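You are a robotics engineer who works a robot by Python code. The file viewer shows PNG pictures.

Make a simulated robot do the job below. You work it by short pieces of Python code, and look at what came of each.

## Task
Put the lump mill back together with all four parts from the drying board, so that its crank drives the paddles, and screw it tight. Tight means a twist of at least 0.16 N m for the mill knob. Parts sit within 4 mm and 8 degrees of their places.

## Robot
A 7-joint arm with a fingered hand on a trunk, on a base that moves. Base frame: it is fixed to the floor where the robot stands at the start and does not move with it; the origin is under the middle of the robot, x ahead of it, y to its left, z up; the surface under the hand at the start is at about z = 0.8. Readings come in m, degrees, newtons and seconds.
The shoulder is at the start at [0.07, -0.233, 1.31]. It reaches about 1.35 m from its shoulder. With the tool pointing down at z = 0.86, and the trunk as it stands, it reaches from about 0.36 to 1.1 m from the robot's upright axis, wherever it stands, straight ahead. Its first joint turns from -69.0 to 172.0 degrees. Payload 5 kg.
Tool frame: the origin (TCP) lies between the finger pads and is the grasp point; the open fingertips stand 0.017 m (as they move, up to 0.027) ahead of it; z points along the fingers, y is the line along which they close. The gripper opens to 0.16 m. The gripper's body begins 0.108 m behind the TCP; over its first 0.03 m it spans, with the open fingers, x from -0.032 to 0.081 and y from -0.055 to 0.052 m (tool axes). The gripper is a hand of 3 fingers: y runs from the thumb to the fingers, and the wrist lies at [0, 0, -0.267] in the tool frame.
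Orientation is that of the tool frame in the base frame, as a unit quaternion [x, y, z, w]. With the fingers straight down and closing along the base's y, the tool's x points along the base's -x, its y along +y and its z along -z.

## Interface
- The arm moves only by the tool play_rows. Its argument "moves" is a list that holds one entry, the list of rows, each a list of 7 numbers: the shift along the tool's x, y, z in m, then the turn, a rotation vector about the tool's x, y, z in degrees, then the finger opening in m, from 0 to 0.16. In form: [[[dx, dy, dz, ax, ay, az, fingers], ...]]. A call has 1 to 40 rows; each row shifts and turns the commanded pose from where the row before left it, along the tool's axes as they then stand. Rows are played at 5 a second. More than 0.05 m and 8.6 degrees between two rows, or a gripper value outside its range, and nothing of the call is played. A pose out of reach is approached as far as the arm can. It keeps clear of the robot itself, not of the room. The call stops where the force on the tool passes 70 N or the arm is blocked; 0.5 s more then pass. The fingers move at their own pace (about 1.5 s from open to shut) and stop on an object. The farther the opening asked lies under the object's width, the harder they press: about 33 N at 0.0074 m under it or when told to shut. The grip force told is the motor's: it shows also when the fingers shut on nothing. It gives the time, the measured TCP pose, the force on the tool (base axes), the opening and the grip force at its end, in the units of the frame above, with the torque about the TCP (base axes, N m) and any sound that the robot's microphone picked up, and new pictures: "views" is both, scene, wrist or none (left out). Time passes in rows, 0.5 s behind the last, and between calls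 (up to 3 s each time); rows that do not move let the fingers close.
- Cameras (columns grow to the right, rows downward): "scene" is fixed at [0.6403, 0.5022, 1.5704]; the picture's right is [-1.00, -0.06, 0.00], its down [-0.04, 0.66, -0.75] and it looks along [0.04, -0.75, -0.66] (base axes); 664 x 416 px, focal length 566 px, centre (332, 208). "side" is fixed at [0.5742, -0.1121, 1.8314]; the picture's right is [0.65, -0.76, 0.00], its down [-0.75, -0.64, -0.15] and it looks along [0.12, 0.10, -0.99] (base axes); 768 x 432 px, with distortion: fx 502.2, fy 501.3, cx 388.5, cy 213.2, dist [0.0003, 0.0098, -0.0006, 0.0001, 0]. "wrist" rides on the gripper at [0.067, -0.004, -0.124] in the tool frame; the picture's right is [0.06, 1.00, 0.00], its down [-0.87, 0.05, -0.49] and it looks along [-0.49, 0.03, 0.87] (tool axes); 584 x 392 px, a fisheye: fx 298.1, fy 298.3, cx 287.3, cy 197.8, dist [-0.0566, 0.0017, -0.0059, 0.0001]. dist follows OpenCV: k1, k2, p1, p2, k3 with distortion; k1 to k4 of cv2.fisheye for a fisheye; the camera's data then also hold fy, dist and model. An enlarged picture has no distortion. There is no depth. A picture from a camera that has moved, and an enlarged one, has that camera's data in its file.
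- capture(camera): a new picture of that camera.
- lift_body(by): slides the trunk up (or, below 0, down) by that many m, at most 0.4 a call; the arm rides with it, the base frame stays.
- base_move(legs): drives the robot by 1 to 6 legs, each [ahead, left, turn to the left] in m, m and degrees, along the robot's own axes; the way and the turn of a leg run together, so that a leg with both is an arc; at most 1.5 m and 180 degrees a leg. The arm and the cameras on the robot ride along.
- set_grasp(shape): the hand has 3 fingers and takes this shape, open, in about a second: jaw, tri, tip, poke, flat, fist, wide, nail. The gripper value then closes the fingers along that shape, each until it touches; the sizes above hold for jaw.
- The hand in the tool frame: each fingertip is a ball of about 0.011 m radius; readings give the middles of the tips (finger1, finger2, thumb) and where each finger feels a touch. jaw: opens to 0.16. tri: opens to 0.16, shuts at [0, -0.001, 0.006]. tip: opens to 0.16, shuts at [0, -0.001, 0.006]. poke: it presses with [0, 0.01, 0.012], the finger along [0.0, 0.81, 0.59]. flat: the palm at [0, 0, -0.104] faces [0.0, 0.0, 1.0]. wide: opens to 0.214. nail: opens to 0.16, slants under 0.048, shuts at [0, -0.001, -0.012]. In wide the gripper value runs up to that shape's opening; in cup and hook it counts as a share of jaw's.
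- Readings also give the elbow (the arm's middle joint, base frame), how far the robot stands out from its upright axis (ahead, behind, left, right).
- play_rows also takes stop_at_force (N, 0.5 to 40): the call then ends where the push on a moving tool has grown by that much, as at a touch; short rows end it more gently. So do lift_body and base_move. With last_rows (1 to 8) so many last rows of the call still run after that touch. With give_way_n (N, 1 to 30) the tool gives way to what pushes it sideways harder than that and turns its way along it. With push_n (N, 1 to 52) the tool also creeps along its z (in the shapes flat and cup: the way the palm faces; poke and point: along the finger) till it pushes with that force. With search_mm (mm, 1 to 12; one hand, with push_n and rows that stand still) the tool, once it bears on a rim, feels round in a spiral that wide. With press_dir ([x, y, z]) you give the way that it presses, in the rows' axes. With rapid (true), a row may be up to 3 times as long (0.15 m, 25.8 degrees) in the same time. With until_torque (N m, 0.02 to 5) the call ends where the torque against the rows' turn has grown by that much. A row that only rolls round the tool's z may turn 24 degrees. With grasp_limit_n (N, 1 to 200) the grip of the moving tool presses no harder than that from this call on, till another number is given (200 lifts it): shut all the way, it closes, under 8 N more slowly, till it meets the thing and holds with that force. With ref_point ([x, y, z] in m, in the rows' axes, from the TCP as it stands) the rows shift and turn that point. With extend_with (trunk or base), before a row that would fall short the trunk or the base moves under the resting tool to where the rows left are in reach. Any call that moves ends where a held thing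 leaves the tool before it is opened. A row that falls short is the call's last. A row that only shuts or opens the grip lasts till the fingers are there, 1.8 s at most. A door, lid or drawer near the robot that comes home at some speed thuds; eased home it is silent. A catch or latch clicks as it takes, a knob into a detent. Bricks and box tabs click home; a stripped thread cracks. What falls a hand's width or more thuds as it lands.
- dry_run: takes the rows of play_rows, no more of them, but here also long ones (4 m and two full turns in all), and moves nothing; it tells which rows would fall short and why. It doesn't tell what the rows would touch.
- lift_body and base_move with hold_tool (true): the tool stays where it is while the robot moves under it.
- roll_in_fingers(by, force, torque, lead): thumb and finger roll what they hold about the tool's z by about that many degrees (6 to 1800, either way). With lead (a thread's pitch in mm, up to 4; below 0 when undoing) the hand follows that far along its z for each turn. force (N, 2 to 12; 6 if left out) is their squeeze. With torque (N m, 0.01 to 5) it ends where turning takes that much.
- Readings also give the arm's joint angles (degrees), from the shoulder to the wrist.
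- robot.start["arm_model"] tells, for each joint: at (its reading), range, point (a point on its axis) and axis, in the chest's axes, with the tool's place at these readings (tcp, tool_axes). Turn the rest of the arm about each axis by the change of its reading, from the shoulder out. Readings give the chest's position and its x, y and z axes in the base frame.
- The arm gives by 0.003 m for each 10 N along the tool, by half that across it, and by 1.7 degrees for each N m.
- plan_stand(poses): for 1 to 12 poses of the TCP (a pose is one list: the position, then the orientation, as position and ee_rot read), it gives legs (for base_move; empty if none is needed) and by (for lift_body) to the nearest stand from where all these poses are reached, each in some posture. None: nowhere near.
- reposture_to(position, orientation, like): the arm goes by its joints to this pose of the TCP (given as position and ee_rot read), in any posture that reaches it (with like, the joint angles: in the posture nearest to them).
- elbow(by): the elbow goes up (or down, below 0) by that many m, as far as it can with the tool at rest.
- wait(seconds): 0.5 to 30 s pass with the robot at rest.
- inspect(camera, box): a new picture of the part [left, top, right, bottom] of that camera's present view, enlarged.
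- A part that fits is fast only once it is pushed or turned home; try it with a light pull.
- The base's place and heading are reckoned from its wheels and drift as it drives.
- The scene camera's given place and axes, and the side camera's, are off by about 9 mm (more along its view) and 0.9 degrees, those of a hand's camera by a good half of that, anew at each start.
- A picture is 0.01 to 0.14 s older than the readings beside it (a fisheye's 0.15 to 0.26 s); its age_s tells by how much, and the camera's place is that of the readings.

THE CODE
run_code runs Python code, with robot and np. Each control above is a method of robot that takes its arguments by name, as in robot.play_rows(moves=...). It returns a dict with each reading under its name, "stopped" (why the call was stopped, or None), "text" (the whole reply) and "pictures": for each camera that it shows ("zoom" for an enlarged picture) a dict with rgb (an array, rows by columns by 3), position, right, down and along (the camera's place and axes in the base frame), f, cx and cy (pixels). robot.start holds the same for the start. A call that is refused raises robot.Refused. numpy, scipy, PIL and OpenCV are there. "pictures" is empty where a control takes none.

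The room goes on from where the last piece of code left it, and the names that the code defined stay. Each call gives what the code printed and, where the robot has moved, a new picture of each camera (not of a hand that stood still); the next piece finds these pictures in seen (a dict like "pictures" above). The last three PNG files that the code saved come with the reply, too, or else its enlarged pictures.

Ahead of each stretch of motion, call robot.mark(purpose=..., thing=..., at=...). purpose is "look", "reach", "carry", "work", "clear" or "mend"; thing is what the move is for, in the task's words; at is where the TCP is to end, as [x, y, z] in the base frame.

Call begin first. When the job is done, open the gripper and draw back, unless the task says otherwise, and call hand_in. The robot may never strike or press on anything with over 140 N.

Request:
begin()

```text
The code runs in /workdir/runs/start0.
clock: 0.0
position: [0.6602, -0.2382, 1.1896]
ee_rot: [0.0, 1.0, 0.0, -0.001]
force: [-0.5, 0.6, -0.8]
wrist_torque: [0.05, 0.01, -0.01]
grip_width: 0.1601
grip_force: 0.0
shape: jaw
fingertips: [[0.0152, 0.0902, 0.0061], [-0.0145, 0.0898, 0.0068], [0.0002, -0.0926, 0.0051]]
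joint angles: [128.7, 43.4, -111.3, 116.7, -83.7, 27.1, 69.6]
elbow: [0.4166, -0.5939, 1.5697]
trunk travel left (down, up): [-0.7, 0.24]
robot x, y, heading: [-0.0035, -0.0034, -0.1]
stands out: [0.721, 0.28, 0.28, 0.692]
chest position: [0.0052, -0.0059, 1.3097]
chest axes: [[1.0, 0.0, -0.004], [0.0, 1.0, 0.0041], [0.004, -0.0041, 1.0]]
at 0 s; pictures: scene, wrist, side
```

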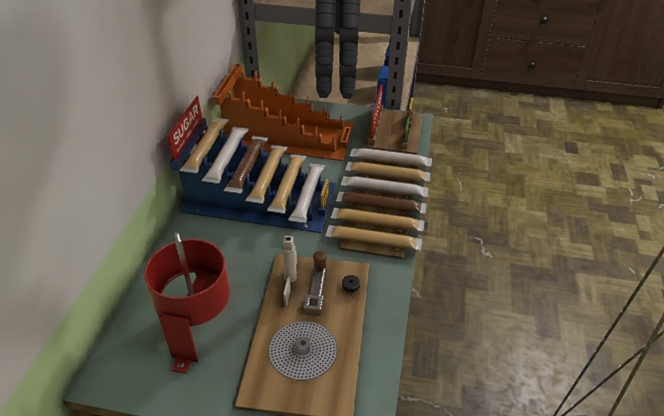

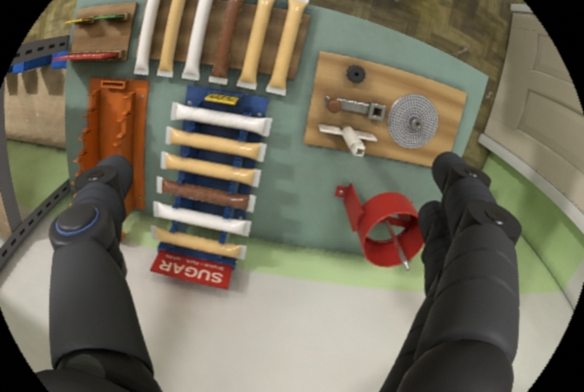

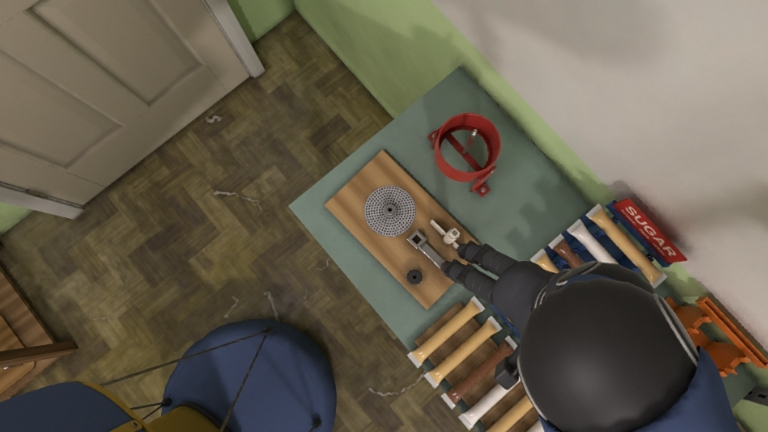

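```python
import numpy as np
from PIL import Image
print(robot.start.keys())
print(robot.start['arm_model'])
for k,v in robot.start['pictures'].items():
    print(k,{a:b for a,b in v.items() if a!='rgb'})
z=robot.inspect(camera='scene',box=[130,220,250,380])
z1=z['pictures']['zoom'];print({a:b for a,b in z1.items() if a!='rgb'}, z1['rgb'].shape)
z=robot.inspect(camera='scene',box=[260,225,370,325])
z2=z['pictures']['zoom']
z=robot.inspect(camera='scene',box=[255,305,355,390])
z3=z['pictures']['zoom']
```

```text
dict_keys(['stopped', 'text', 'clock', 'position', 'ee_rot', 'force', 'wrist_torque', 'grip_width', 'grip_force', 'shape', 'fingertips', 'joint angles', 'elbow', 'trunk travel left (down, up)', 'robot x, y, heading', 'stands out', 'chest position', 'chest axes', 'pictures', 'arm_model'])
{'at': [128.74, 43.4, -111.25, 116.75, -83.72, 27.1, 69.61], 'range': [[-66.0, 170.0], [-23.0, 147.0], [-147.0, 147.0], [2.0, 144.0], [-84.0, 84.0], [-115.0, 115.0], [-172.0, 172.0]], 'point': [[0.0648, -0.1399, 0.0014], [0.0648, -0.2278, 0.0017], [0.16, -0.3432, 0.0792], [0.4094, -0.5871, 0.2644], [0.6079, -0.2111, 0.2388], [0.6487, -0.2267, 0.1553], [0.6491, -0.2271, 0.1003]], 'axis': [[0.0, -1.0, 0.0041], [0.6288, -0.0032, -0.7775], [0.5649, -0.6852, 0.4597], [-0.3924, 0.267, 0.8802], [0.8311, -0.3069, 0.4637], [0.3486, 0.9372, -0.0045], [0.007, -0.0074, -0.9999]], 'slides': [False, False, False, False, False, False, False], 'tcp': [0.6505, -0.2287, -0.1114], 'tool_axes': [[-1.0, 0.0002, -0.007], [0.0003, 1.0, -0.0074], [0.007, -0.0074, -0.9999]]}
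scene {'position': array([0.6403, 0.5022, 1.5704]), 'right': array([-0.9984, -0.0571,  0.    ]), 'down': array([-0.0378,  0.6604, -0.75  ]), 'along': array([ 0.0429, -0.7488, -0.6614]), 'f': 566.5, 'cx': 332.0, 'cy': 208.0, 'age_s': 0.085}
wrist {'position': array([ 0.5949, -0.2451,  1.3151]), 'right': array([-6.210e-02,  9.981e-01, -4.000e-04]), 'down': array([0.8697, 0.0543, 0.4905]), 'along': array([ 0.4896,  0.0301, -0.8715]), 'f': 298.1, 'cx': 287.3, 'cy': 197.8, 'fy': 298.3, 'dist': array([-0.0566,  0.0017, -0.0059,  0.0001]), 'model': 'fisheye', 'age_s': 0.227}
side {'position': array([ 0.5742, -0.1121,  1.8314]), 'right': array([ 0.6501, -0.7598,  0.    ]), 'down': array([-0.7506, -0.6423, -0.155 ]), 'along': array([ 0.1178,  0.1008, -0.9879]), 'f': 502.2, 'cx': 388.5, 'cy': 213.2, 'fy': 501.3, 'dist': array([ 0.0003,  0.0098, -0.0006,  0.0001,  0.    ]), 'model': 'radial', 'age_s': 0.061}
{'position': array([0.6403, 0.5022, 1.5704]), 'right': array([-0.9984, -0.0571,  0.    ]), 'down': array([-0.0378,  0.6604, -0.75  ]), 'along': array([ 0.0429, -0.7488, -0.6614]), 'f': 1472.9, 'cx': 701.2, 'cy': -31.2, 'age_s': 0.085} (416, 664, 3)
at 0 s; pictures: 002_zoom.png, 003_zoom.png, 004_zoom.png
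```

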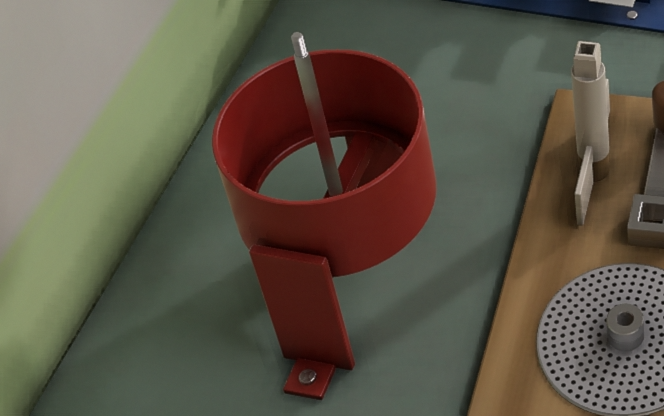

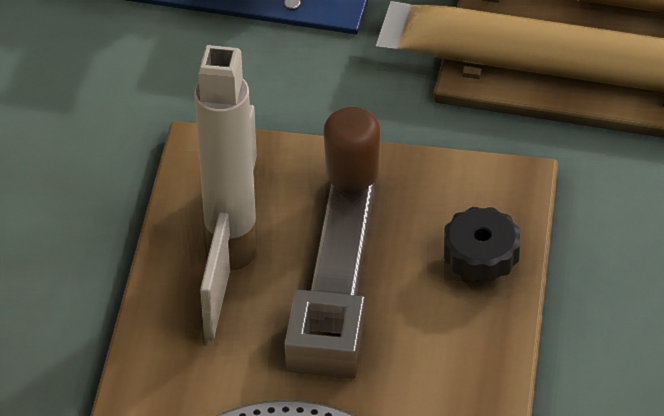

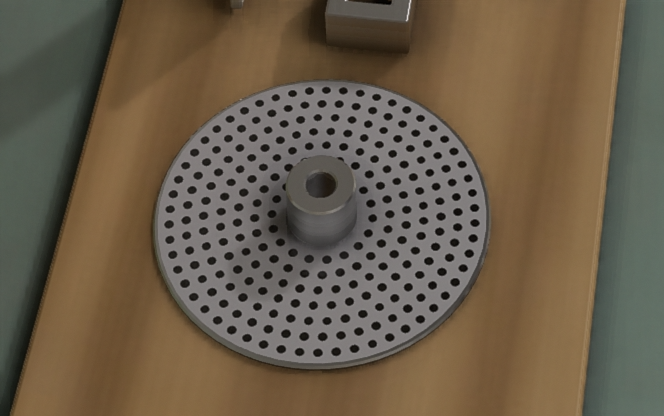

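```python
z=robot.inspect(camera='side',box=[415,105,525,205]); s1=z['pictures']['zoom']
z=robot.inspect(camera='side',box=[355,180,480,295]); s2=z['pictures']['zoom']
z=robot.inspect(camera='wrist',box=[300,50,460,170]); w1=z['pictures']['zoom']
for p in (s1,s2,w1): print({a:b for a,b in p.items() if a!='rgb'}, p['rgb'].shape)
```

```text
{'position': array([ 0.5742, -0.1121,  1.8314]), 'right': array([ 0.6501, -0.7598,  0.    ]), 'down': array([-0.7506, -0.6423, -0.155 ]), 'along': array([ 0.1178,  0.1008, -0.9879]), 'f': 2181.6, 'cx': 29.9, 'cy': 470.6, 'age_s': 0.061} (435, 768, 3)
{'position': array([ 0.5742, -0.1121,  1.8314]), 'right': array([ 0.6501, -0.7598,  0.    ]), 'down': array([-0.7506, -0.6423, -0.155 ]), 'along': array([ 0.1178,  0.1008, -0.9879]), 'f': 1896.6, 'cx': 274.3, 'cy': 125.5, 'age_s': 0.061} (435, 768, 3)
{'position': array([ 0.5949, -0.2451,  1.3151]), 'right': array([-6.210e-02,  9.981e-01, -4.000e-04]), 'down': array([0.8697, 0.0543, 0.4905]), 'along': array([ 0.4896,  0.0301, -0.8715]), 'f': 805.1, 'cx': -34.7, 'cy': 594.2, 'age_s': 0.227} (584, 584, 3)
at 0 s; pictures: 005_zoom.png, 006_zoom.png, 007_zoom.png
```

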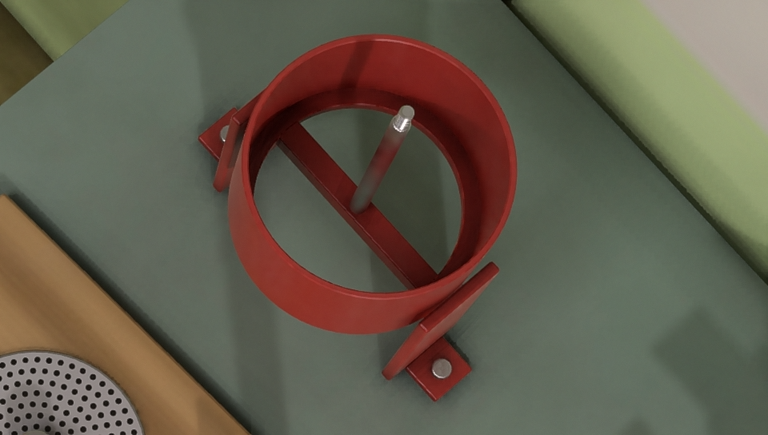

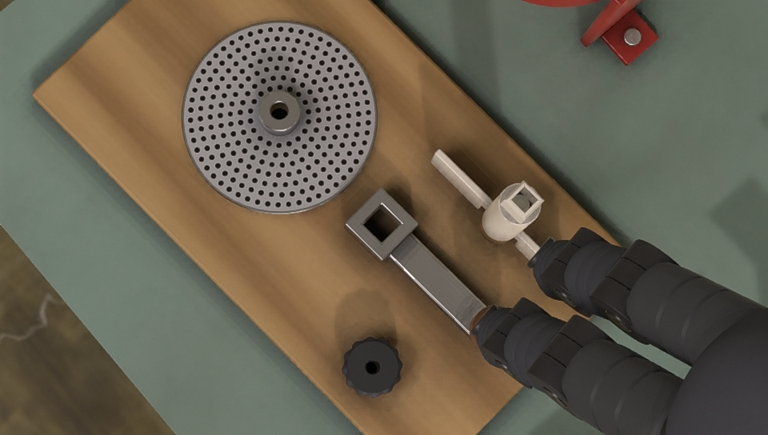

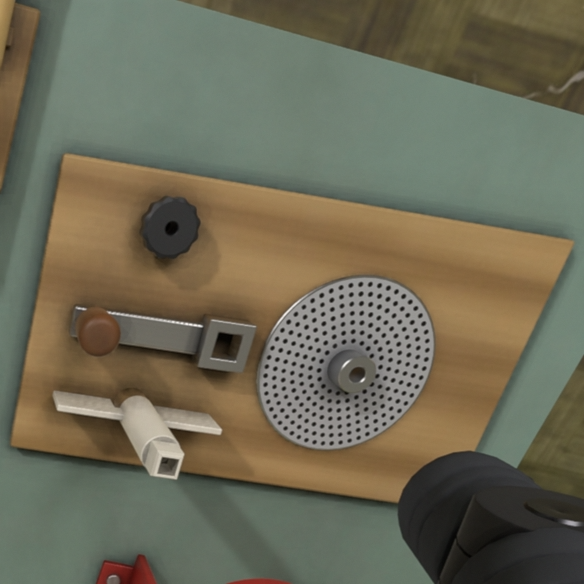

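```python
def Z(cam,box):
    return robot.inspect(camera=cam,box=box)['pictures']['zoom']
a1=Z('scene',[265,230,315,315])
a2=Z('side',[420,212,475,257])
a3=Z('wrist',[315,115,385,165])
for p in (a1,a2,a3): print({a:b for a,b in p.items() if a!='rgb'}, p['rgb'].shape)
```

```text
{'position': array([0.6403, 0.5022, 1.5704]), 'right': array([-0.9984, -0.0571,  0.    ]), 'down': array([-0.0378,  0.6604, -0.75  ]), 'along': array([ 0.0429, -0.7488, -0.6614]), 'f': 2772.5, 'cx': 537.6, 'cy': -107.7, 'age_s': 0.085} (416, 664, 3)
{'position': array([ 0.5742, -0.1121,  1.8314]), 'right': array([ 0.6501, -0.7598,  0.    ]), 'down': array([-0.7506, -0.6423, -0.155 ]), 'along': array([ 0.1178,  0.1008, -0.9879]), 'f': 4848.8, 'cx': -185.7, 'cy': 11.6, 'age_s': 0.061} (435, 768, 3)
{'position': array([ 0.5949, -0.2451,  1.3151]), 'right': array([-6.210e-02,  9.981e-01, -4.000e-04]), 'down': array([0.8697, 0.0543, 0.4905]), 'along': array([ 0.4896,  0.0301, -0.8715]), 'f': 2178.6, 'cx': -195.7, 'cy': 739.2, 'age_s': 0.227} (584, 584, 3)
at 0 s; pictures: 008_zoom.png, 009_zoom.png, 010_zoom.png
```

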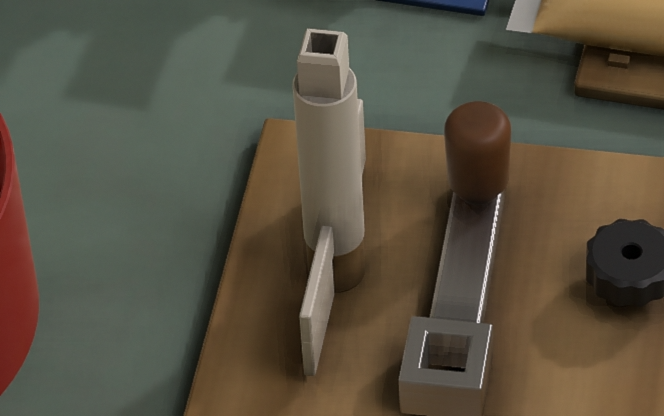

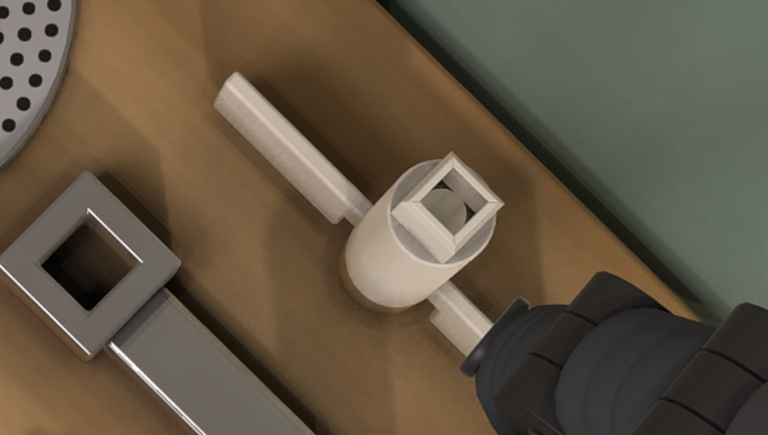

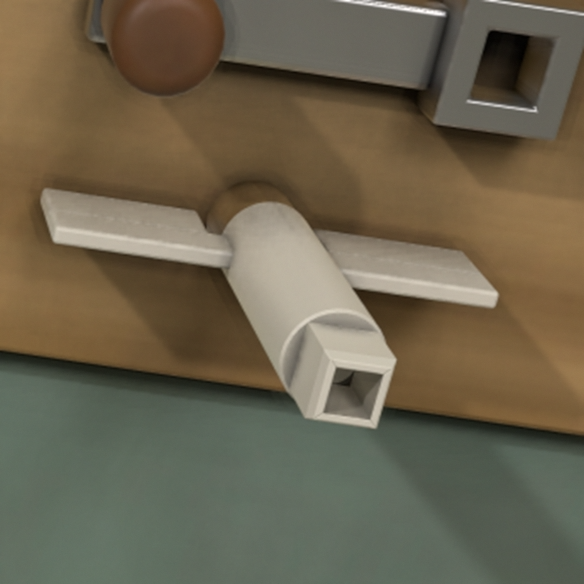

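```python
b1=Z('scene',[150,225,215,305])
b2=Z('side',[440,115,500,165])
b3=Z('wrist',[345,190,435,280])
for p in (b1,b2,b3): print({a:b for a,b in p.items() if a!='rgb'}, p['rgb'].shape)
```

```text
{'position': array([0.6403, 0.5022, 1.5704]), 'right': array([-0.9984, -0.0571,  0.    ]), 'down': array([-0.0378,  0.6604, -0.75  ]), 'along': array([ 0.0429, -0.7488, -0.6614]), 'f': 2945.8, 'cx': 1109.4, 'cy': -88.4, 'age_s': 0.085} (416, 664, 3)
{'position': array([ 0.5742, -0.1121,  1.8314]), 'right': array([ 0.6501, -0.7598,  0.    ]), 'down': array([-0.7506, -0.6423, -0.155 ]), 'along': array([ 0.1178,  0.1008, -0.9879]), 'f': 4363.2, 'cx': -324.1, 'cy': 854.1, 'age_s': 0.061} (435, 768, 3)
{'position': array([ 0.5949, -0.2451,  1.3151]), 'right': array([-6.210e-02,  9.981e-01, -4.000e-04]), 'down': array([0.8697, 0.0543, 0.4905]), 'along': array([ 0.4896,  0.0301, -0.8715]), 'f': 1561.9, 'cx': -306.7, 'cy': 66.8, 'age_s': 0.227} (584, 584, 3)
at 0 s; pictures: 011_zoom.png, 012_zoom.png, 013_zoom.png
```

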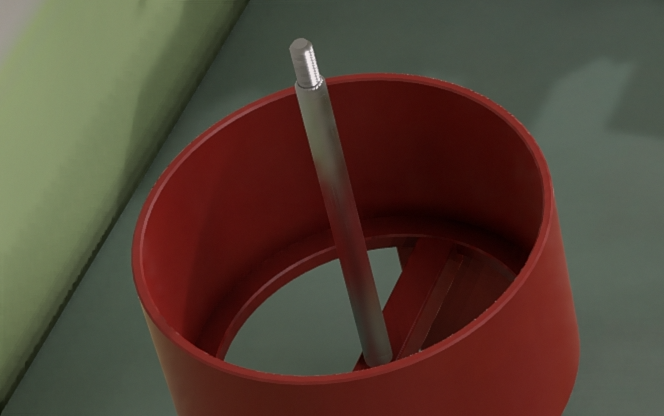

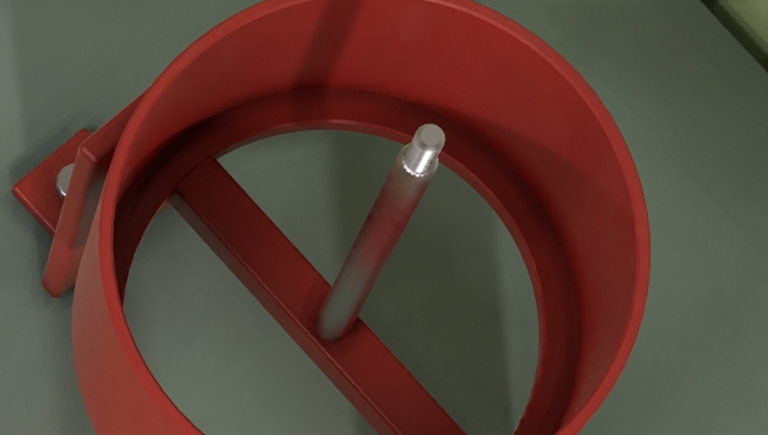

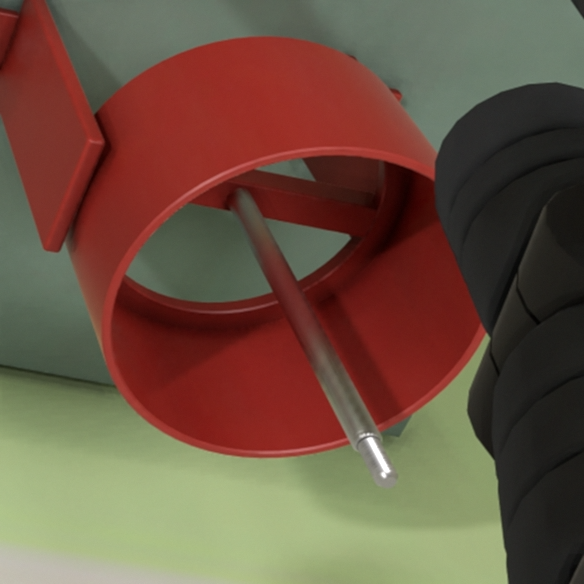

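```python
from scipy.spatial.transform import Rotation as R
from scipy.optimize import least_squares
import cv2
np.set_printoptions(precision=4,suppress=True,linewidth=150)
def ray(p,u,v):
    x=(u-p['cx'])/p['f']; y=(v-p['cy'])/p.get('fy',p['f'])
    if p.get('model')=='fisheye':
        td=np.hypot(x,y); k=p['dist']; t=td
        for _ in range(20):
            t=td/(1+k[0]*t**2+k[1]*t**4+k[2]*t**6+k[3]*t**8)
        s=np.sin(t)/max(td,1e-9); d=np.array([x*s,y*s,np.cos(t)])
    else: d=np.array([x,y,1.])
    d=d[0]*np.array(p['right'])+d[1]*np.array(p['down'])+d[2]*np.array(p['along'])
    return np.array(p['position']),d/np.linalg.norm(d)
def tri(obs):
    A=np.zeros((3,3));b=np.zeros(3);rs=[ray(*o) for o in obs]
    for o,d in rs:
        M=np.eye(3)-np.outer(d,d);A+=M;b+=M@o
    X=np.linalg.solve(A,b)
    return X,[np.linalg.norm(np.cross(X-o,d))*1000 for o,d in rs]
def onz(p,u,v,z):
    o,d=ray(p,u,v);return o+d*(z-o[2])/d[2]
F={
'tip':[(b1,301,46),(b2,430,136),(b3,386,479)],
'shoulder':[(b1,311,85),(b2,417,162),(b3,367,440)],
'sbase':[(b1,378,358),(b2,337,323),(b3,241,198)],
'padtop':[(a1,323,42),(a2,454,200),(a3,353,393)],
'disc':[(z3,320,183),(s2,279,111),(w1,357,374)],
'knob':[(z2,483,234),(s2,372,368),(w1,171,228)],
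'crank':[(z2,325,318),(s2,382,222),(w1,227,346)],
'bolt':[(s1,442,368),(w1,113,579)],
'boardc':[(z2,557,159),(w1,64,155)],
'boardc2':[(z2,171,123),(w1,12,445)],
'boardc3':[(s2,33,94),(w1,572,240)],
}
for k,o in F.items():
    X,e=tri(o);print(k,X,np.round(e,1), [tri([o[i],o[j]])[0] for i in range(len(o)) for j in range(i)] if len(o)>2 else '')
```

```text
tip [ 0.8786 -0.0489  1.0187] [10.7  5.4  5.5] [array([ 0.8794, -0.0482,  1.0236]), array([ 0.882 , -0.0491,  1.0184]), array([ 0.8741, -0.0484,  1.0154])]
shoulder [ 0.8782 -0.0489  1.0044] [10.8  5.6  5.4] [array([ 0.8793, -0.0484,  1.0088]), array([ 0.8817, -0.0488,  1.0042]), array([ 0.8731, -0.0487,  1.0021])]
sbase [ 0.878  -0.0492  0.8916] [11.3  5.2  6.3] [array([ 0.8803, -0.0497,  0.8943]), array([ 0.881 , -0.0486,  0.8915]), array([ 0.8717, -0.0495,  0.8915])]
padtop [ 0.7362 -0.1353  0.9349] [11.1  4.7  6.4] [array([ 0.7387, -0.1341,  0.9388]), array([ 0.7387, -0.1362,  0.9344]), array([ 0.7323, -0.134 ,  0.9278])]
disc [ 0.7048 -0.0084  0.8403] [10.1  4.9  5.2] [array([ 0.7072, -0.0081,  0.8421]), array([ 0.7073, -0.0087,  0.8402]), array([ 0.7001, -0.0075,  0.838 ])]
knob [ 0.6337 -0.133   0.8448] [10.5  5.4  5.2] [array([ 0.6362, -0.1326,  0.8459]), array([ 0.6363, -0.1336,  0.8448]), array([ 0.6287, -0.1322,  0.8406])]
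crank [ 0.6945 -0.0882  0.8411] [10.5  4.4  6.1] [array([ 0.6973, -0.0876,  0.8435]), array([ 0.6967, -0.0888,  0.8408]), array([ 0.69  , -0.0869,  0.8357])]
bolt [ 0.8605 -0.1243  0.8104] [1.2 1.2] 
boardc [ 0.606  -0.1929  0.8281] [7.9 7.9] 
boardc2 [ 0.7724 -0.2063  0.822 ] [10.6 10.6] 
boardc3 [0.6228 0.1022 0.8171] [0.3 0.3]
at 0 s; pictures: none, as the robot has not moved
```

```python
def proj(p,X):
    X=np.atleast_2d(X)-np.array(p['position'])
    c=np.stack([X@np.array(p['right']),X@np.array(p['down']),X@np.array(p['along'])],1)
    if p.get('model')=='fisheye':
        r=np.hypot(c[:,0],c[:,1]);t=np.arctan2(r,c[:,2]);k=p['dist']
        td=t*(1+k[0]*t**2+k[1]*t**4+k[2]*t**6+k[3]*t**8);x=c[:,0]/np.maximum(r,1e-12)*td;y=c[:,1]/np.maximum(r,1e-12)*td
    else: x=c[:,0]/c[:,2];y=c[:,1]/c[:,2]
    return np.stack([p['f']*x+p['cx'],p.get('fy',p['f'])*y+p['cy']],1)
st0=robot.start
P0=np.array(st0['position']);R0=R.from_quat(st0['ee_rot'])
tips0=P0+R0.apply(st0['fingertips'])
print(tips0)
for c in ('scene','side','wrist'): print(c,proj(st0['pictures'][c],tips0))
c1=Z('scene',[300,45,380,110])
c2=Z('side',[430,232,510,297])
c3=Z('wrist',[415,140,505,230])
print(proj(c1,tips0),proj(c2,tips0),proj(c3,tips0))
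def draw(p,pts,name,col=(0,255,0),scale=1,r=1):
    im=np.ascontiguousarray(p['rgb']).copy()
    if scale!=1: im=cv2.resize(im,None,fx=scale,fy=scale,interpolation=cv2.INTER_CUBIC)
    for u,v in pts:
        if abs(u)<5000 and abs(v)<5000: cv2.circle(im,(int(round((u+.5)*scale-.5)),int(round((v+.5)*scale-.5))),r,col,-1 if r<3 else 1)
    Image.fromarray(im).save(name)
def ball(p,C,r=0.011,n=40):
    d=C-np.array(p['position']);d/=np.linalg.norm(d);a=np.cross(d,[0.3,1,0.1]);a/=np.linalg.norm(a);b=np.cross(d,a)
    t=np.linspace(0,2*np.pi,n,endpoint=False)
    return C+r*(np.outer(np.cos(t),a)+np.outer(np.sin(t),b))
for p,n in ((c1,'c1'),(c2,'c2'),(c3,'c3')):
    q=dict(p);q['rgb']=(255*(p['rgb']/255.)**0.6).astype(np.uint8)
    draw(q,np.vstack([proj(p,ball(p,t)) for t in tips0]),n+'.png')
```

```text
[[ 0.645  -0.148   1.1835]
 [ 0.6747 -0.1484  1.1828]
 [ 0.66   -0.3308  1.1845]]
scene [[356.7403 101.6938]
 [334.1427 101.3686]
 [349.968   39.67  ]]
side [[445.5907 267.894 ]
 [460.3965 250.609 ]
 [566.2268 354.163 ]]
wrist [[457.3601 169.3324]
 [441.8662 214.233 ]
 [123.9384 175.6988]]
[[439.1379 362.8406]
 [294.5132 360.7593]
 [395.7951 -34.1123]] [[ 220.9003  239.9447]
 [ 319.8121  124.2636]
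 [1026.8226  817.3087]] [[  230.9922   230.308 ]
 [  139.8791   431.5449]
 [-1270.4874   260.552 ]]
at 0 s; pictures: c1.png, c2.png, c3.png
```

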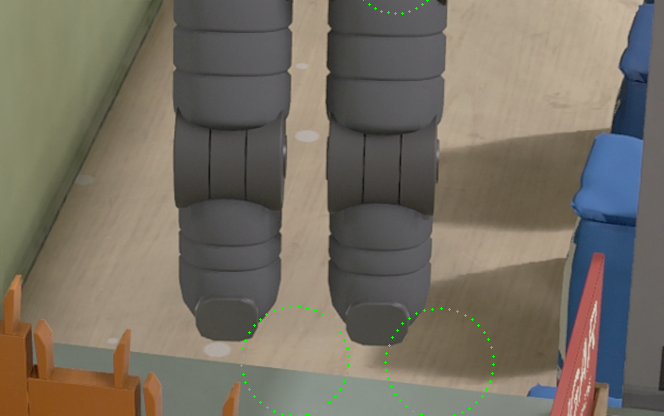

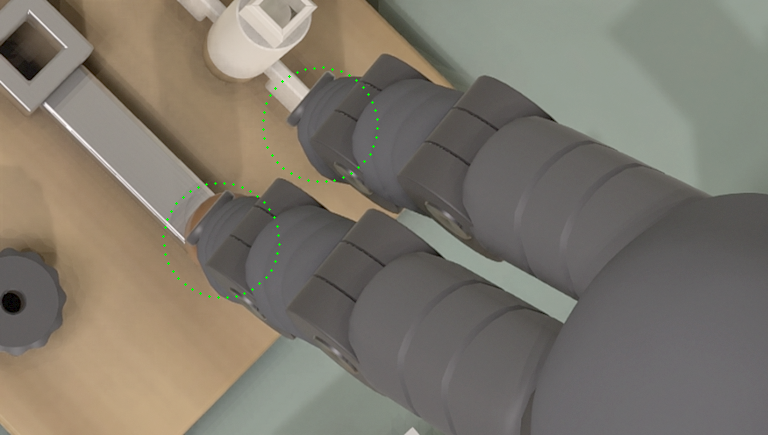

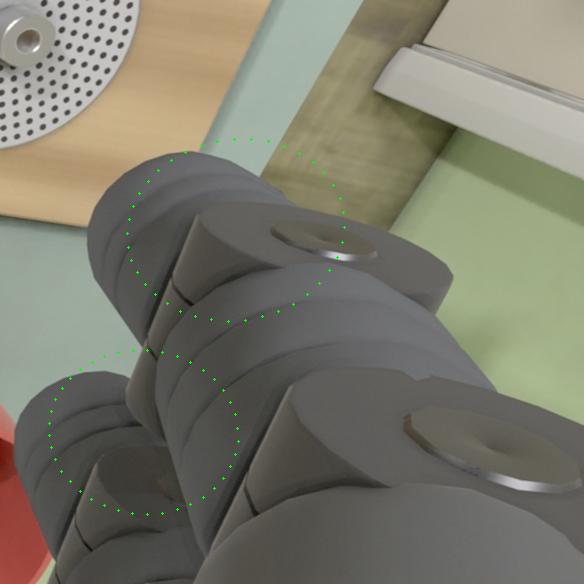

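```python
for p in (z1,z2,z3,a1,b1,c1): p['cam']='scene'
for p in (s1,s2,a2,b2,c2): p['cam']='side'
for p in (w1,a3,b3,c3): p['cam']='wrist'
CAMS=['scene','side','wrist']
COR={c:np.zeros(6) for c in CAMS}
def cor(p,C=None):
    C=(C or COR)[p['cam']]
    M=np.stack([p['right'],p['down'],p['along']],1).astype(float)
    U,_,Vt=np.linalg.svd(M);M=U@Vt
    M2=M@R.from_rotvec(C[3:]).as_matrix()
    q=dict(p);q['position']=np.array(p['position'])+M@C[:3];q['right'],q['down'],q['along']=M2.T
    return q
def Z(cam,box):
    p=robot.inspect(camera=cam,box=[int(round(b)) for b in box])['pictures']['zoom'];p['cam']=cam;return p
KNOWN=[(c1,379,293,tips0[0],0.0015),(c1,230,289,tips0[1],0.0015),(c2,252,245,tips0[0],0.003),(c2,352,130,tips0[1],0.003),(c3,190,250,tips0[0],0.003),(c3,105,455,tips0[1],0.003)]
VERT=[('tip','shoulder'),('tip','sbase')]
LEVEL=[('boardc','boardc2'),('boardc','boardc3')]
def BA(verbose=True):
    global COR,PT
    names=list(F)
    x0=np.concatenate([COR[c] for c in CAMS]+[tri([(cor(p),u,v) for p,u,v in F[n]])[0] for n in names])
    def res(x,rep=False):
        C={c:x[6*i:6*i+6] for i,c in enumerate(CAMS)};P={n:x[18+3*i:21+3*i] for i,n in enumerate(names)}
        r=[];cache={}
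        def cc(p):
            if id(p) not in cache: cache[id(p)]=cor(p,C)
            return cache[id(p)]
        for c in CAMS:
            s=0.55 if c=='wrist' else 1
            r+=list(C[c][:3]/(0.006*s))+list(C[c][3:]/np.radians(0.6*s))
        for n in names:
            es=[]
            for p,u,v in F[n]:
                q=cc(p);d=(P[n]-q['position'])@q['along']
                e=(proj(q,P[n])[0]-[u,v]);sig=np.hypot(1.5,0.0003*q['f']/d)
                r+=list(e/sig);es.append(p['cam'][:2]+str(np.round(e*d/q['f']*1000,1)))
            if rep: print(n,P[n],' '.join(es))
        for p,u,v,X,s in KNOWN:
            q=cc(p);d=(X-q['position'])@q['along'];e=(proj(q,X)[0]-[u,v])*d/q['f'];r+=list(e/s)
            if rep: print('known',p['cam'],np.round(e*1000,1))
        for a,b in VERT: r+=list((P[a]-P[b])[:2]/0.0003)
        for a,b in LEVEL: r.append((P[a]-P[b])[2]/0.0005)
        return np.array(r)
    s=least_squares(res,x0,x_scale=0.001,loss='soft_l1')
    COR={c:s.x[6*i:6*i+6] for i,c in enumerate(CAMS)};PT={n:s.x[18+3*i:21+3*i] for i,n in enumerate(names)}
    if verbose:
        res(s.x,True)
        for c in CAMS: print(c,COR[c][:3]*1000,np.degrees(COR[c][3:]))
        cov=np.linalg.inv(s.jac.T@s.jac);sd=np.sqrt(np.diag(cov))
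        print('sd',{n:np.round(sd[18+3*i:21+3*i]*1000,1).tolist() for i,n in enumerate(names[:7])})
BA()
def yawR(deg):  # tool straight down; deg = turn about base z from the start orientation
    return R.from_euler('z',deg,degrees=True)*R.from_quat([0,1,0,0])
def rows_to(P,Rr,way,g0,step=0.03,rstep=7.0):
    pass
cur=robot.start
CMD={'P':P0.copy(),'R':R0,'g':0.16}
def mkrows(poses,P=None,Rr=None):
    P=CMD['P'] if P is None else P;Rr=CMD['R'] if Rr is None else Rr;rows=[]
    for p,r,g in poses:
        rows.append([float(a) for a in Rr.inv().apply(np.array(p)-P)]+[float(a) for a in np.degrees((Rr.inv()*r).as_rotvec())]+[float(g)])
        P=np.array(p);Rr=r
    return rows
for yw in (90,-90):
    d=robot.dry_run(moves=[mkrows([([0.69,-0.1,1.05],yawR(yw/2),0.1),([0.70,-0.008,0.95],yawR(yw),0.06),([0.70,-0.008,0.84],yawR(yw),0.06),([0.70,-0.008,1.06],yawR(yw),0.06),([0.873,-0.049,1.15],yawR(yw),0.06),([0.873,-0.049,0.91],yawR(yw),0.06)])])
    print(yw,d['text'])
```

```text
tip [ 0.8734 -0.0424  1.0125] sc[-0.   0.1] si[0.1 0.2] wr[ 0.4 -0.1]
shoulder [ 0.8733 -0.0424  0.9978] sc[-0. -0.] si[ 0.2 -0.2] wr[-0.  -0.2]
sbase [ 0.8734 -0.0424  0.8828] sc[-0.  -0.3] si[-0.5 -0.2] wr[-0.9 -0.1]
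padtop [ 0.7313 -0.1287  0.9232] sc[-0.1  0.1] si[-0.   0.3] wr[0.1 0.2]
disc [0.6997 0.     0.8284] sc[0.3 0.1] si[ 0.5 -0.4] wr[0.  0.1]
knob [ 0.6274 -0.1262  0.8283] sc[ 0. -0.] si[ 0.2 -0.3] wr[-0.  -0.3]
crank [ 0.6891 -0.0807  0.8272] sc[-0.1  0. ] si[-0.1  0.5] wr[0.1 0.4]
bolt [ 0.8621 -0.118   0.8013] si[-0.2  0. ] wr[-0.3  0.2]
boardc [ 0.5962 -0.1875  0.8075] sc[-0.3  0.2] wr[-0.2 -0.4]
boardc2 [ 0.7649 -0.2003  0.8075] sc[ 0.3 -0.1] wr[0.1 0.7]
boardc3 [0.6206 0.111  0.8075] si[0.1 0.2] wr[0.2 0.2]
known scene [-0.6 -0.3]
known scene [0.2 0.1]
known side [-1.8 -0. ]
known side [-2.  -0.1]
known wrist [ 0.2 -0.5]
known wrist [-0.2 -1.2]
scene [1.1182 1.5373 1.2574] [-0.9552  0.8988  0.1062]
side [-0.8648  1.9336 -2.0455] [ 0.2495 -0.3231 -0.1321]
wrist [ 5.339  -1.561   0.0001] [ 0.0067 -0.1377 -0.2103]
sd {'tip': [2.0, 1.9, 2.4], 'shoulder': [2.0, 1.9, 2.5], 'sbase': [2.1, 1.9, 3.4], 'padtop': [1.5, 1.7, 2.9], 'disc': [1.8, 2.0, 3.7], 'knob': [1.7, 2.0, 3.9], 'crank': [1.7, 2.0, 3.8]}
90 every row is in reach
fingertips at the last pose, as now bent (base frame): [[0.782, -0.063, 0.906], [0.782, -0.033, 0.906], [0.964, -0.048, 0.908]]
-90 every row is in reach
fingertips at the last pose, as now bent (base frame): [[0.962, -0.033, 0.906], [0.962, -0.063, 0.906], [0.78, -0.048, 0.907]]
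at 0 s; pictures: scene, wrist, side
```

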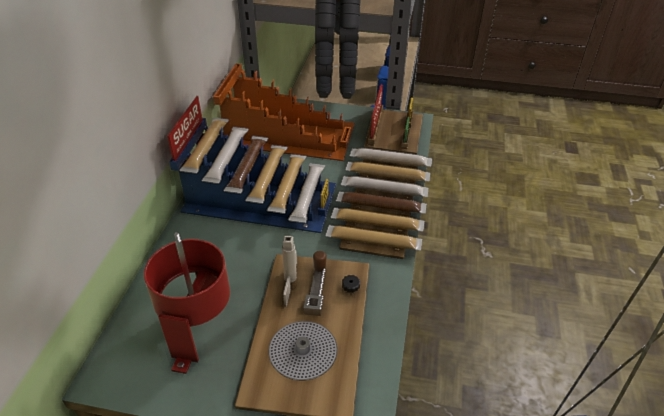

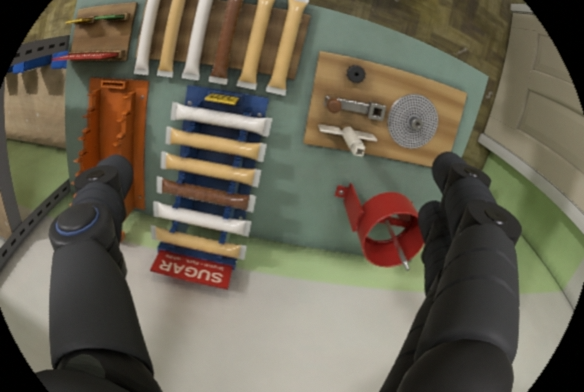

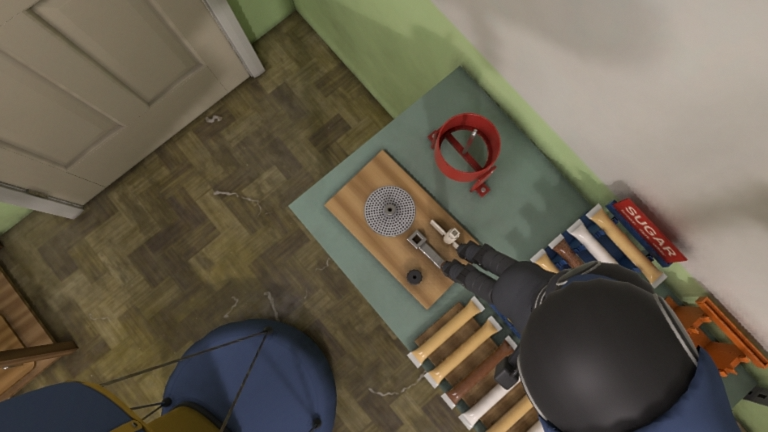

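```python
def circ(c,z,r,n=48):
    t=np.linspace(0,2*np.pi,n,endpoint=False)
    return np.stack([c[0]+r*np.cos(t),c[1]+r*np.sin(t),np.full(n,z)],1)
def over(p,pts,name,gam=0.8,scale=1):
    q=dict(p);q['rgb']=(255*(p['rgb']/255.)**gam).astype(np.uint8)
    draw(q,proj(cor(p),np.vstack(pts)),name,scale=scale)
def fitcirc(obs,c0,z0,r0,fixc=False):
    def res(x):
        c=c0 if fixc else x[2:4]
        return np.array([np.linalg.norm(onz(cor(p),u,v,x[0])[:2]-c[:2])-x[1] for p,u,v in obs])*1000
    s=least_squares(res,[z0,r0]+([] if fixc else list(c0[:2])),x_scale=0.001);return s.x,np.round(s.fun,1)
S=PT['tip']
print('rim outer',fitcirc([(b1,132,255),(b1,380,73),(b1,554,190),(b1,300,384),(s1,375,35),(s1,517,165),(s1,243,165),(s1,380,300),(b3,103,340),(b3,270,458),(b3,330,146)],S,0.95,0.058))
print('disc',fitcirc([(z3,153,220),(z3,490,220),(z3,322,80),(z3,322,364),(s2,182,118),(s2,377,118),(s2,279,22),(s2,279,212),(w1,257,380),(w1,435,345),(w1,365,276),(w1,325,450)],PT['disc'],0.81,0.053))
print('hub top',fitcirc([(z3,286,184),(z3,355,184),(z3,320,156),(z3,320,213)],PT['disc'],0.828,0.011,True))
print('hub hole',fitcirc([(z3,305,184),(z3,336,184),(z3,320,171),(z3,320,197)],PT['disc'],0.828,0.004,True))
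d1=Z('scene',[330,265,375,300]); d2=Z('scene',[295,245,340,320]); d3=Z('wrist',[315,85,395,135])
```

```text
rim outer (array([ 0.9432,  0.0581,  0.873 , -0.0425]), array([ 0.1, -0.1,  0.2,  0.2, -0.5, -0.2, -0.3,  0.2, -0.1,  0.5,  0. ]))
disc (array([0.8106, 0.0531, 0.6997, 0.0001]), array([ 0.6,  0.3, -0.5, -0.5,  0.5, -0.1, -0.9, -0.1,  0.4,  0.3, -0.3,  0.4]))
hub top (array([0.8279, 0.0107]), array([ 0.3, -0. , -0.2, -0.1]))
hub hole (array([0.828 , 0.0048]), array([ 0.2, -0.1, -0. , -0. ]))
at 0 s; pictures: 020_zoom.png, 021_zoom.png, 022_zoom.png
```

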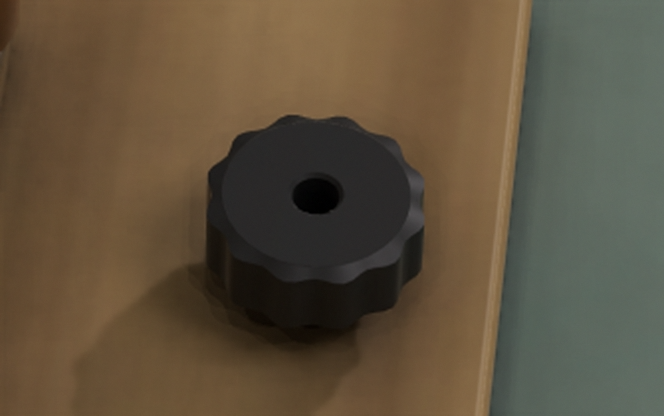

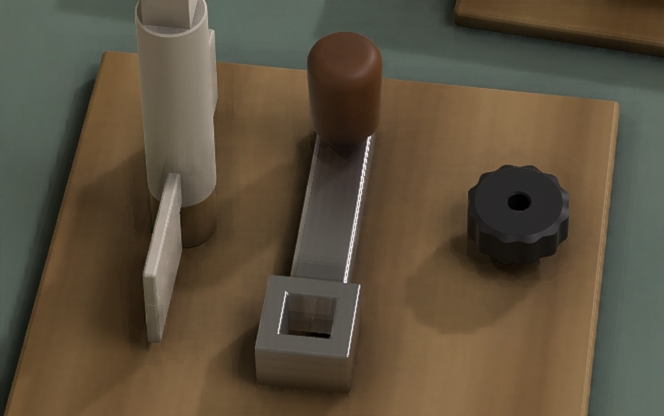

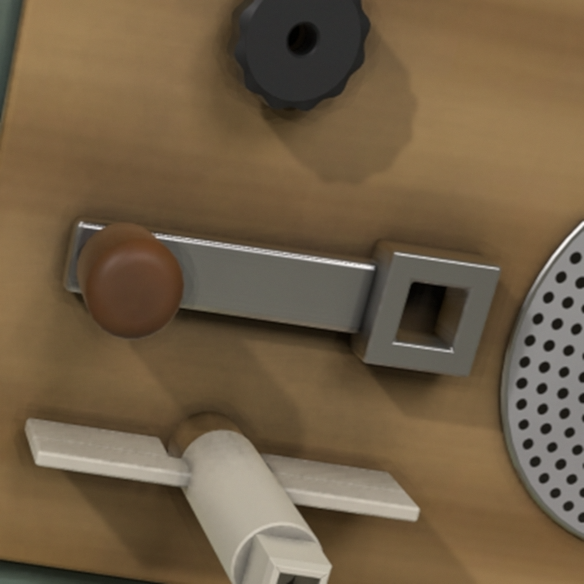

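```python
from scipy.spatial.transform import Slerp
from scipy.interpolate import CubicSpline, PchipInterpolator
ST={'r':robot.start,'g':0.16}
def pose():
    r=ST['r'];return np.array(r['position']),R.from_quat(r['ee_rot'])
def show(r):
    print('t',r['clock'],'stopped',r['stopped'],'pos',r['position'],'rot(yaw90 rel)',np.round(np.degrees((R.from_quat(r['ee_rot'])*yawR(90).inv()).as_rotvec()),2),'F',r['force'],'T',r['wrist_torque'],'w',r['grip_width'],'gf',r['grip_force'])
    print('  tips',r['fingertips'],'j',r['joint angles'],'elbow',r['elbow'])
    extra={k:v for k,v in r.items() if k not in robot.start and k!='pictures'}
    if extra: print('  ',extra)
def path(way,Rend=None,g=None,v=0.035,w=7.0,nmin=3,gfrac=(0,1),rfrac=(0,1)):
    P,Rr=pose();Rend=Rr if Rend is None else Rend;g0=ST['g'];g=g0 if g is None else g
    W=np.array([P]+[np.array(x,float) for x in way]);s=np.r_[0,np.cumsum(np.linalg.norm(np.diff(W,axis=0),axis=1)+1e-9)]
    f=PchipInterpolator(s/s[-1],W)
    ang=np.degrees((Rr.inv()*Rend).magnitude())
    n=int(max(nmin,np.ceil(1.3*s[-1]/v),np.ceil(1.3*ang/w/(rfrac[1]-rfrac[0]))))
    t=np.arange(1,n+1)/n;e=0.5*t+0.5*(0.5-0.5*np.cos(np.pi*t))
    sl=Slerp([0,1],R.concatenate([Rr,Rend]))
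    fr=lambda x,ab: float(np.clip((x-ab[0])/(ab[1]-ab[0]),0,1))
    return [(f(x),sl(fr(x,rfrac)),g0+(g-g0)*fr(x,gfrac)) for x in e]
def play(poses,**kw):
    P,Rr=pose();rows=mkrows(poses,P,Rr)
    r=robot.play_rows(moves=[rows],**kw);ST['r']=r;ST['g']=rows[-1][6];show(r);return r
def rows(rw,**kw):
    r=robot.play_rows(moves=[[[float(a) for a in x] for x in rw]],**kw);ST['r']=r;ST['g']=rw[-1][6];show(r);return r
def zoomat(cam,X,half,base=None):
    p=robot.capture(camera=cam)['pictures'][cam] if base is None else base
    p['cam']=cam;u,v=proj(cor(p),np.array(X))[0];H,Wd=p['rgb'].shape[:2]
    hx=half if cam=='wrist' else half*Wd/H
    u=np.clip(u,hx,Wd-hx);v=np.clip(v,half,H-half)
    return Z(cam,[u-hx,v-half,u+hx,v+half])
robot.mark(purpose='reach',thing='sieve disc',at=[0.70,0.0,0.833])
r=play(path([[0.685,-0.09,1.08],[0.697,-0.02,0.98]],yawR(90),0.05,v=0.04,w=8))
print(r['text'])
```

```text
t 4.1 stopped None pos [0.6971, -0.021, 0.9815] rot(yaw90 rel) [-0.08 -0.08  0.16] F [-0.1, -0.5, -0.2] T [0.01, 0.02, 0.02] w 0.0502 gf 0.1
  tips [[0.0151, 0.0356, 0.0056], [-0.0153, 0.0365, 0.0059], [-0.0008, -0.0373, 0.0045]] j [119.6, 16.7, -126.3, 110.8, -55.6, 17.2, 0.2] elbow [0.5578, -0.3647, 1.5605]
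   {"joints allow a turn about the tool's z of": [180.0, -180.0]}
clock: 4.1
position: [0.6971, -0.021, 0.9815]
ee_rot: [0.708, -0.706, 0.001, 0.0]
force: [-0.1, -0.5, -0.2]
wrist_torque: [0.01, 0.02, 0.02]
grip_width: 0.0502
grip_force: 0.1
shape: jaw
fingertips: [[0.0151, 0.0356, 0.0056], [-0.0153, 0.0365, 0.0059], [-0.0008, -0.0373, 0.0045]]
joint angles: [119.6, 16.7, -126.3, 110.8, -55.6, 17.2, 0.2]
elbow: [0.5578, -0.3647, 1.5605]
joints allow a turn about the tool's z of: [180.0, -180.0]
trunk travel left (down, up): [-0.7, 0.24]
robot x, y, heading: [-0.0035, -0.0034, -0.1]
stands out: [0.782, 0.28, 0.28, 0.458]
chest position: [0.0068, -0.0023, 1.3104]
chest axes: [[1.0, 0.0001, -0.0048], [-0.0001, 1.0, 0.0025], [0.0048, -0.0025, 1.0]]
at 4 s; pictures: scene, wrist, side
```

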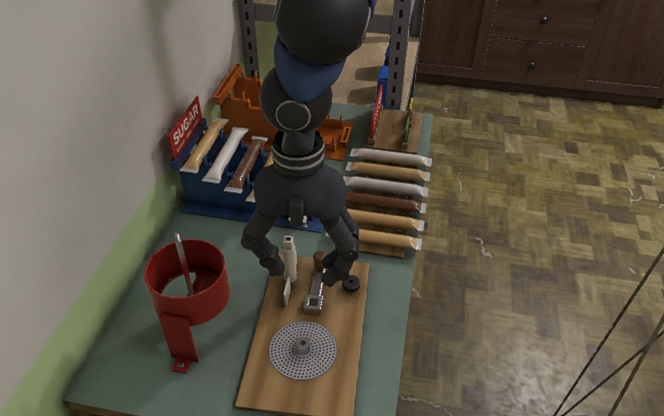

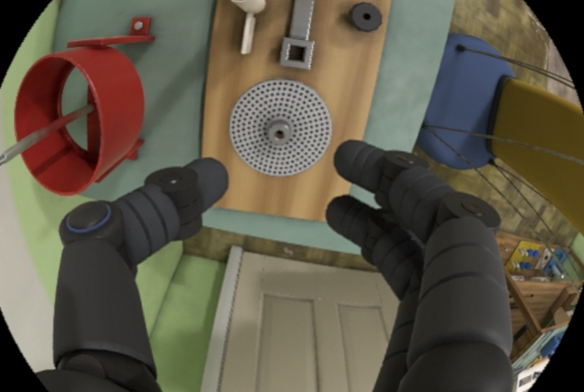

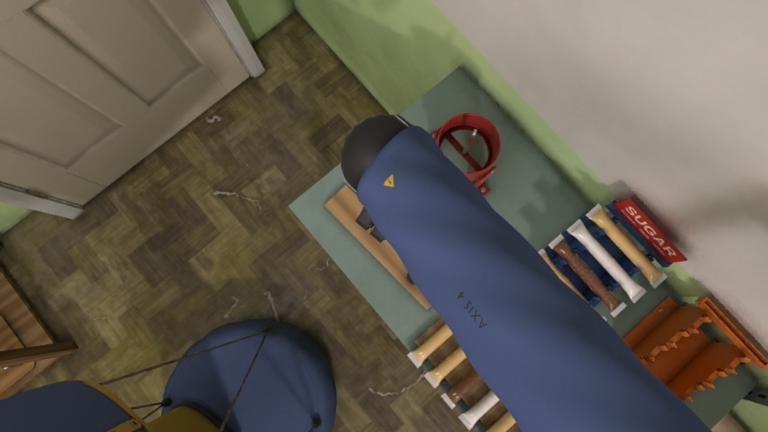

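```python
e1=Z('scene',[225,180,385,295])
e2=Z('wrist',[240,0,330,90]); e3=Z('wrist',[235,85,325,175])
P,Rr=pose();T=P+Rr.apply(ST['r']['fingertips'])
over(e1,[ball(cor(e1),t) for t in T],'e1.png',0.6,2)
Image.fromarray(e2['rgb']).save('e2.png');Image.fromarray(e3['rgb']).save('e3.png')
print(proj(cor(e2),PT['crank']),proj(cor(e3),PT['disc']))
```

```text
[[348.4456 392.7338]] [[290.6709 349.1562]]
at 4 s; pictures: e1.png, e2.png, e3.png
```

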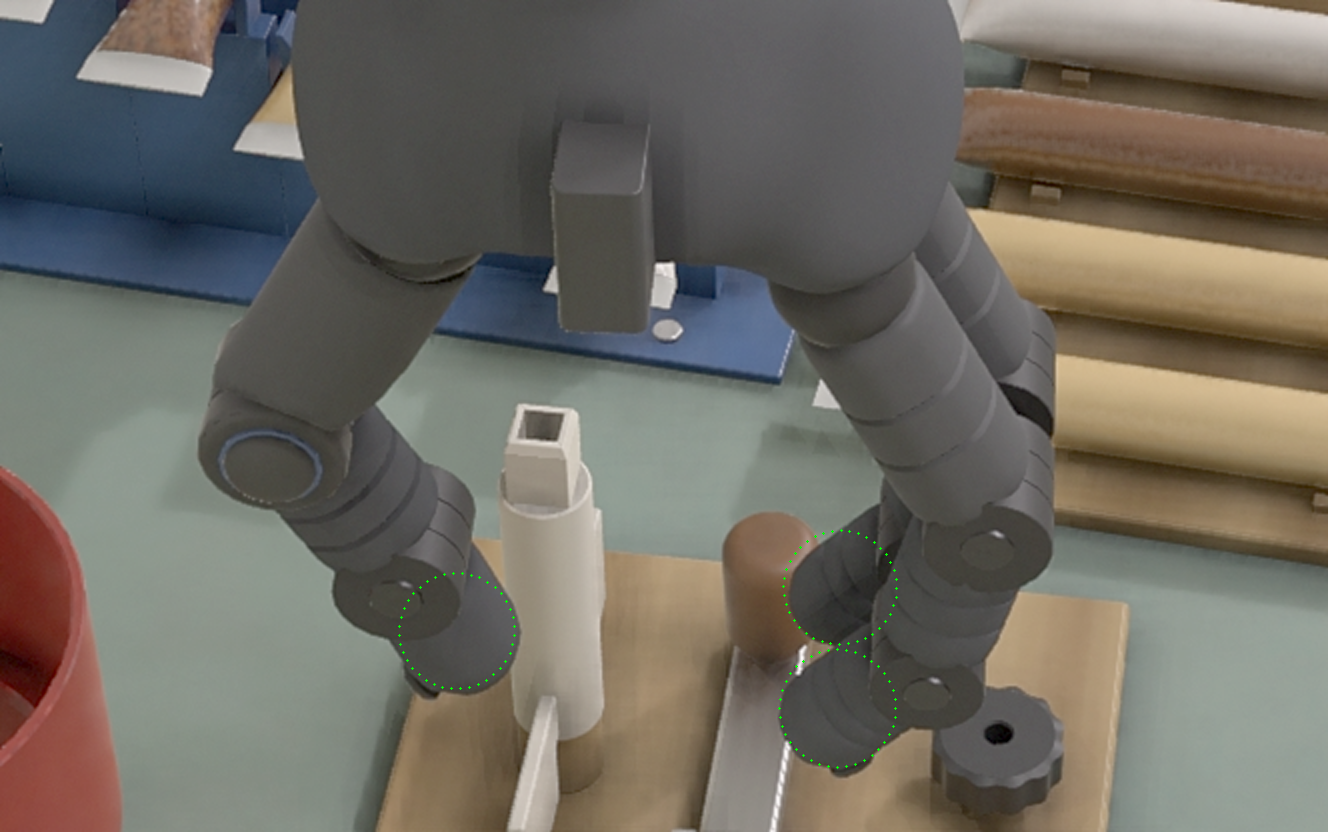

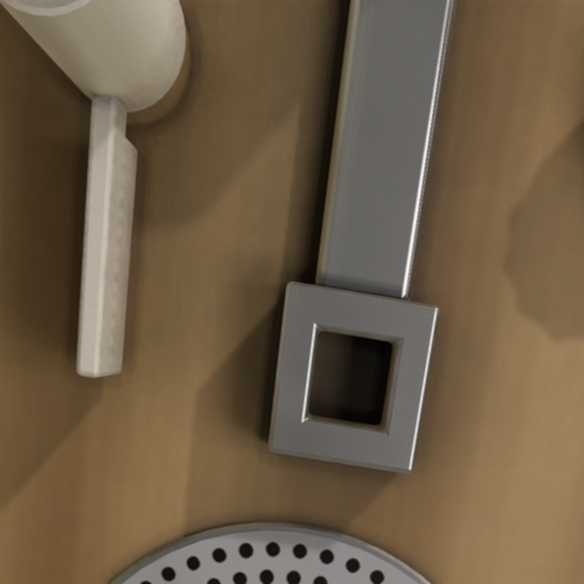

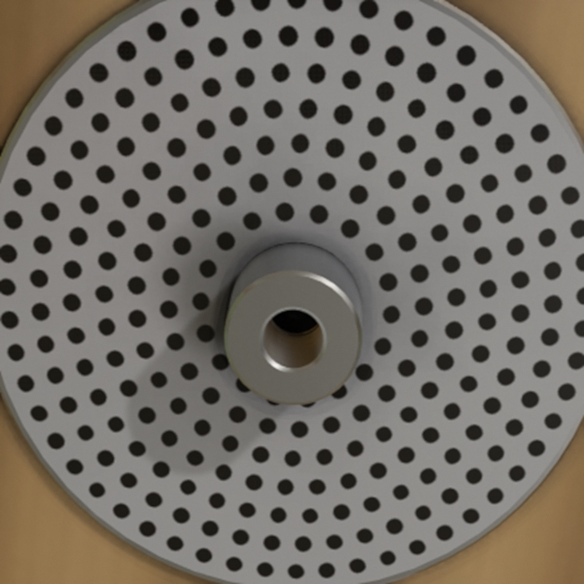

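```python
def ontool(p,u,v,xt):
    P,Rr=pose();o,d=ray(cor(p),u,v);o=Rr.inv().apply(o-P);d=Rr.inv().apply(d)
    return o+d*(xt-o[0])/d[0]
for n,u,v,x in [('th mid',270,467,-0.014),('th mid out',199,440,-0.012),('th dist',397,598,-0.012),('f mid',987,548,-0.027),('f mid out',1053,545,-0.026),('f dist',927,692,-0.026),('f dist out',983,690,-0.025),('th base',400,225,0),('f base',845,280,-0.015),('palm bar',604,330,-0.035)]:
    print(n,ontool(e1,u/2,v/2,x))
F['disc'].append((e3,294,338));F['crank'].append((e2,352,378))
e4=Z('wrist',[330,0,400,70]);e5=Z('wrist',[0,90,110,200]);e6=Z('wrist',[110,0,180,70])
```

```text
th mid [-0.014  -0.0663 -0.0527]
th mid out [-0.012 -0.079 -0.057]
th dist [-0.012  -0.0459 -0.0165]
f mid [-0.027   0.0633 -0.0525]
f mid out [-0.026   0.075  -0.0528]
f dist [-0.026   0.0535 -0.0119]
f dist out [-0.025   0.0638 -0.0119]
th base [ 0.     -0.0414 -0.1004]
f base [-0.015   0.0371 -0.1053]
palm bar [-0.035  -0.0022 -0.1109]
at 4 s; pictures: 028_zoom.png, 029_zoom.png, 030_zoom.png
```

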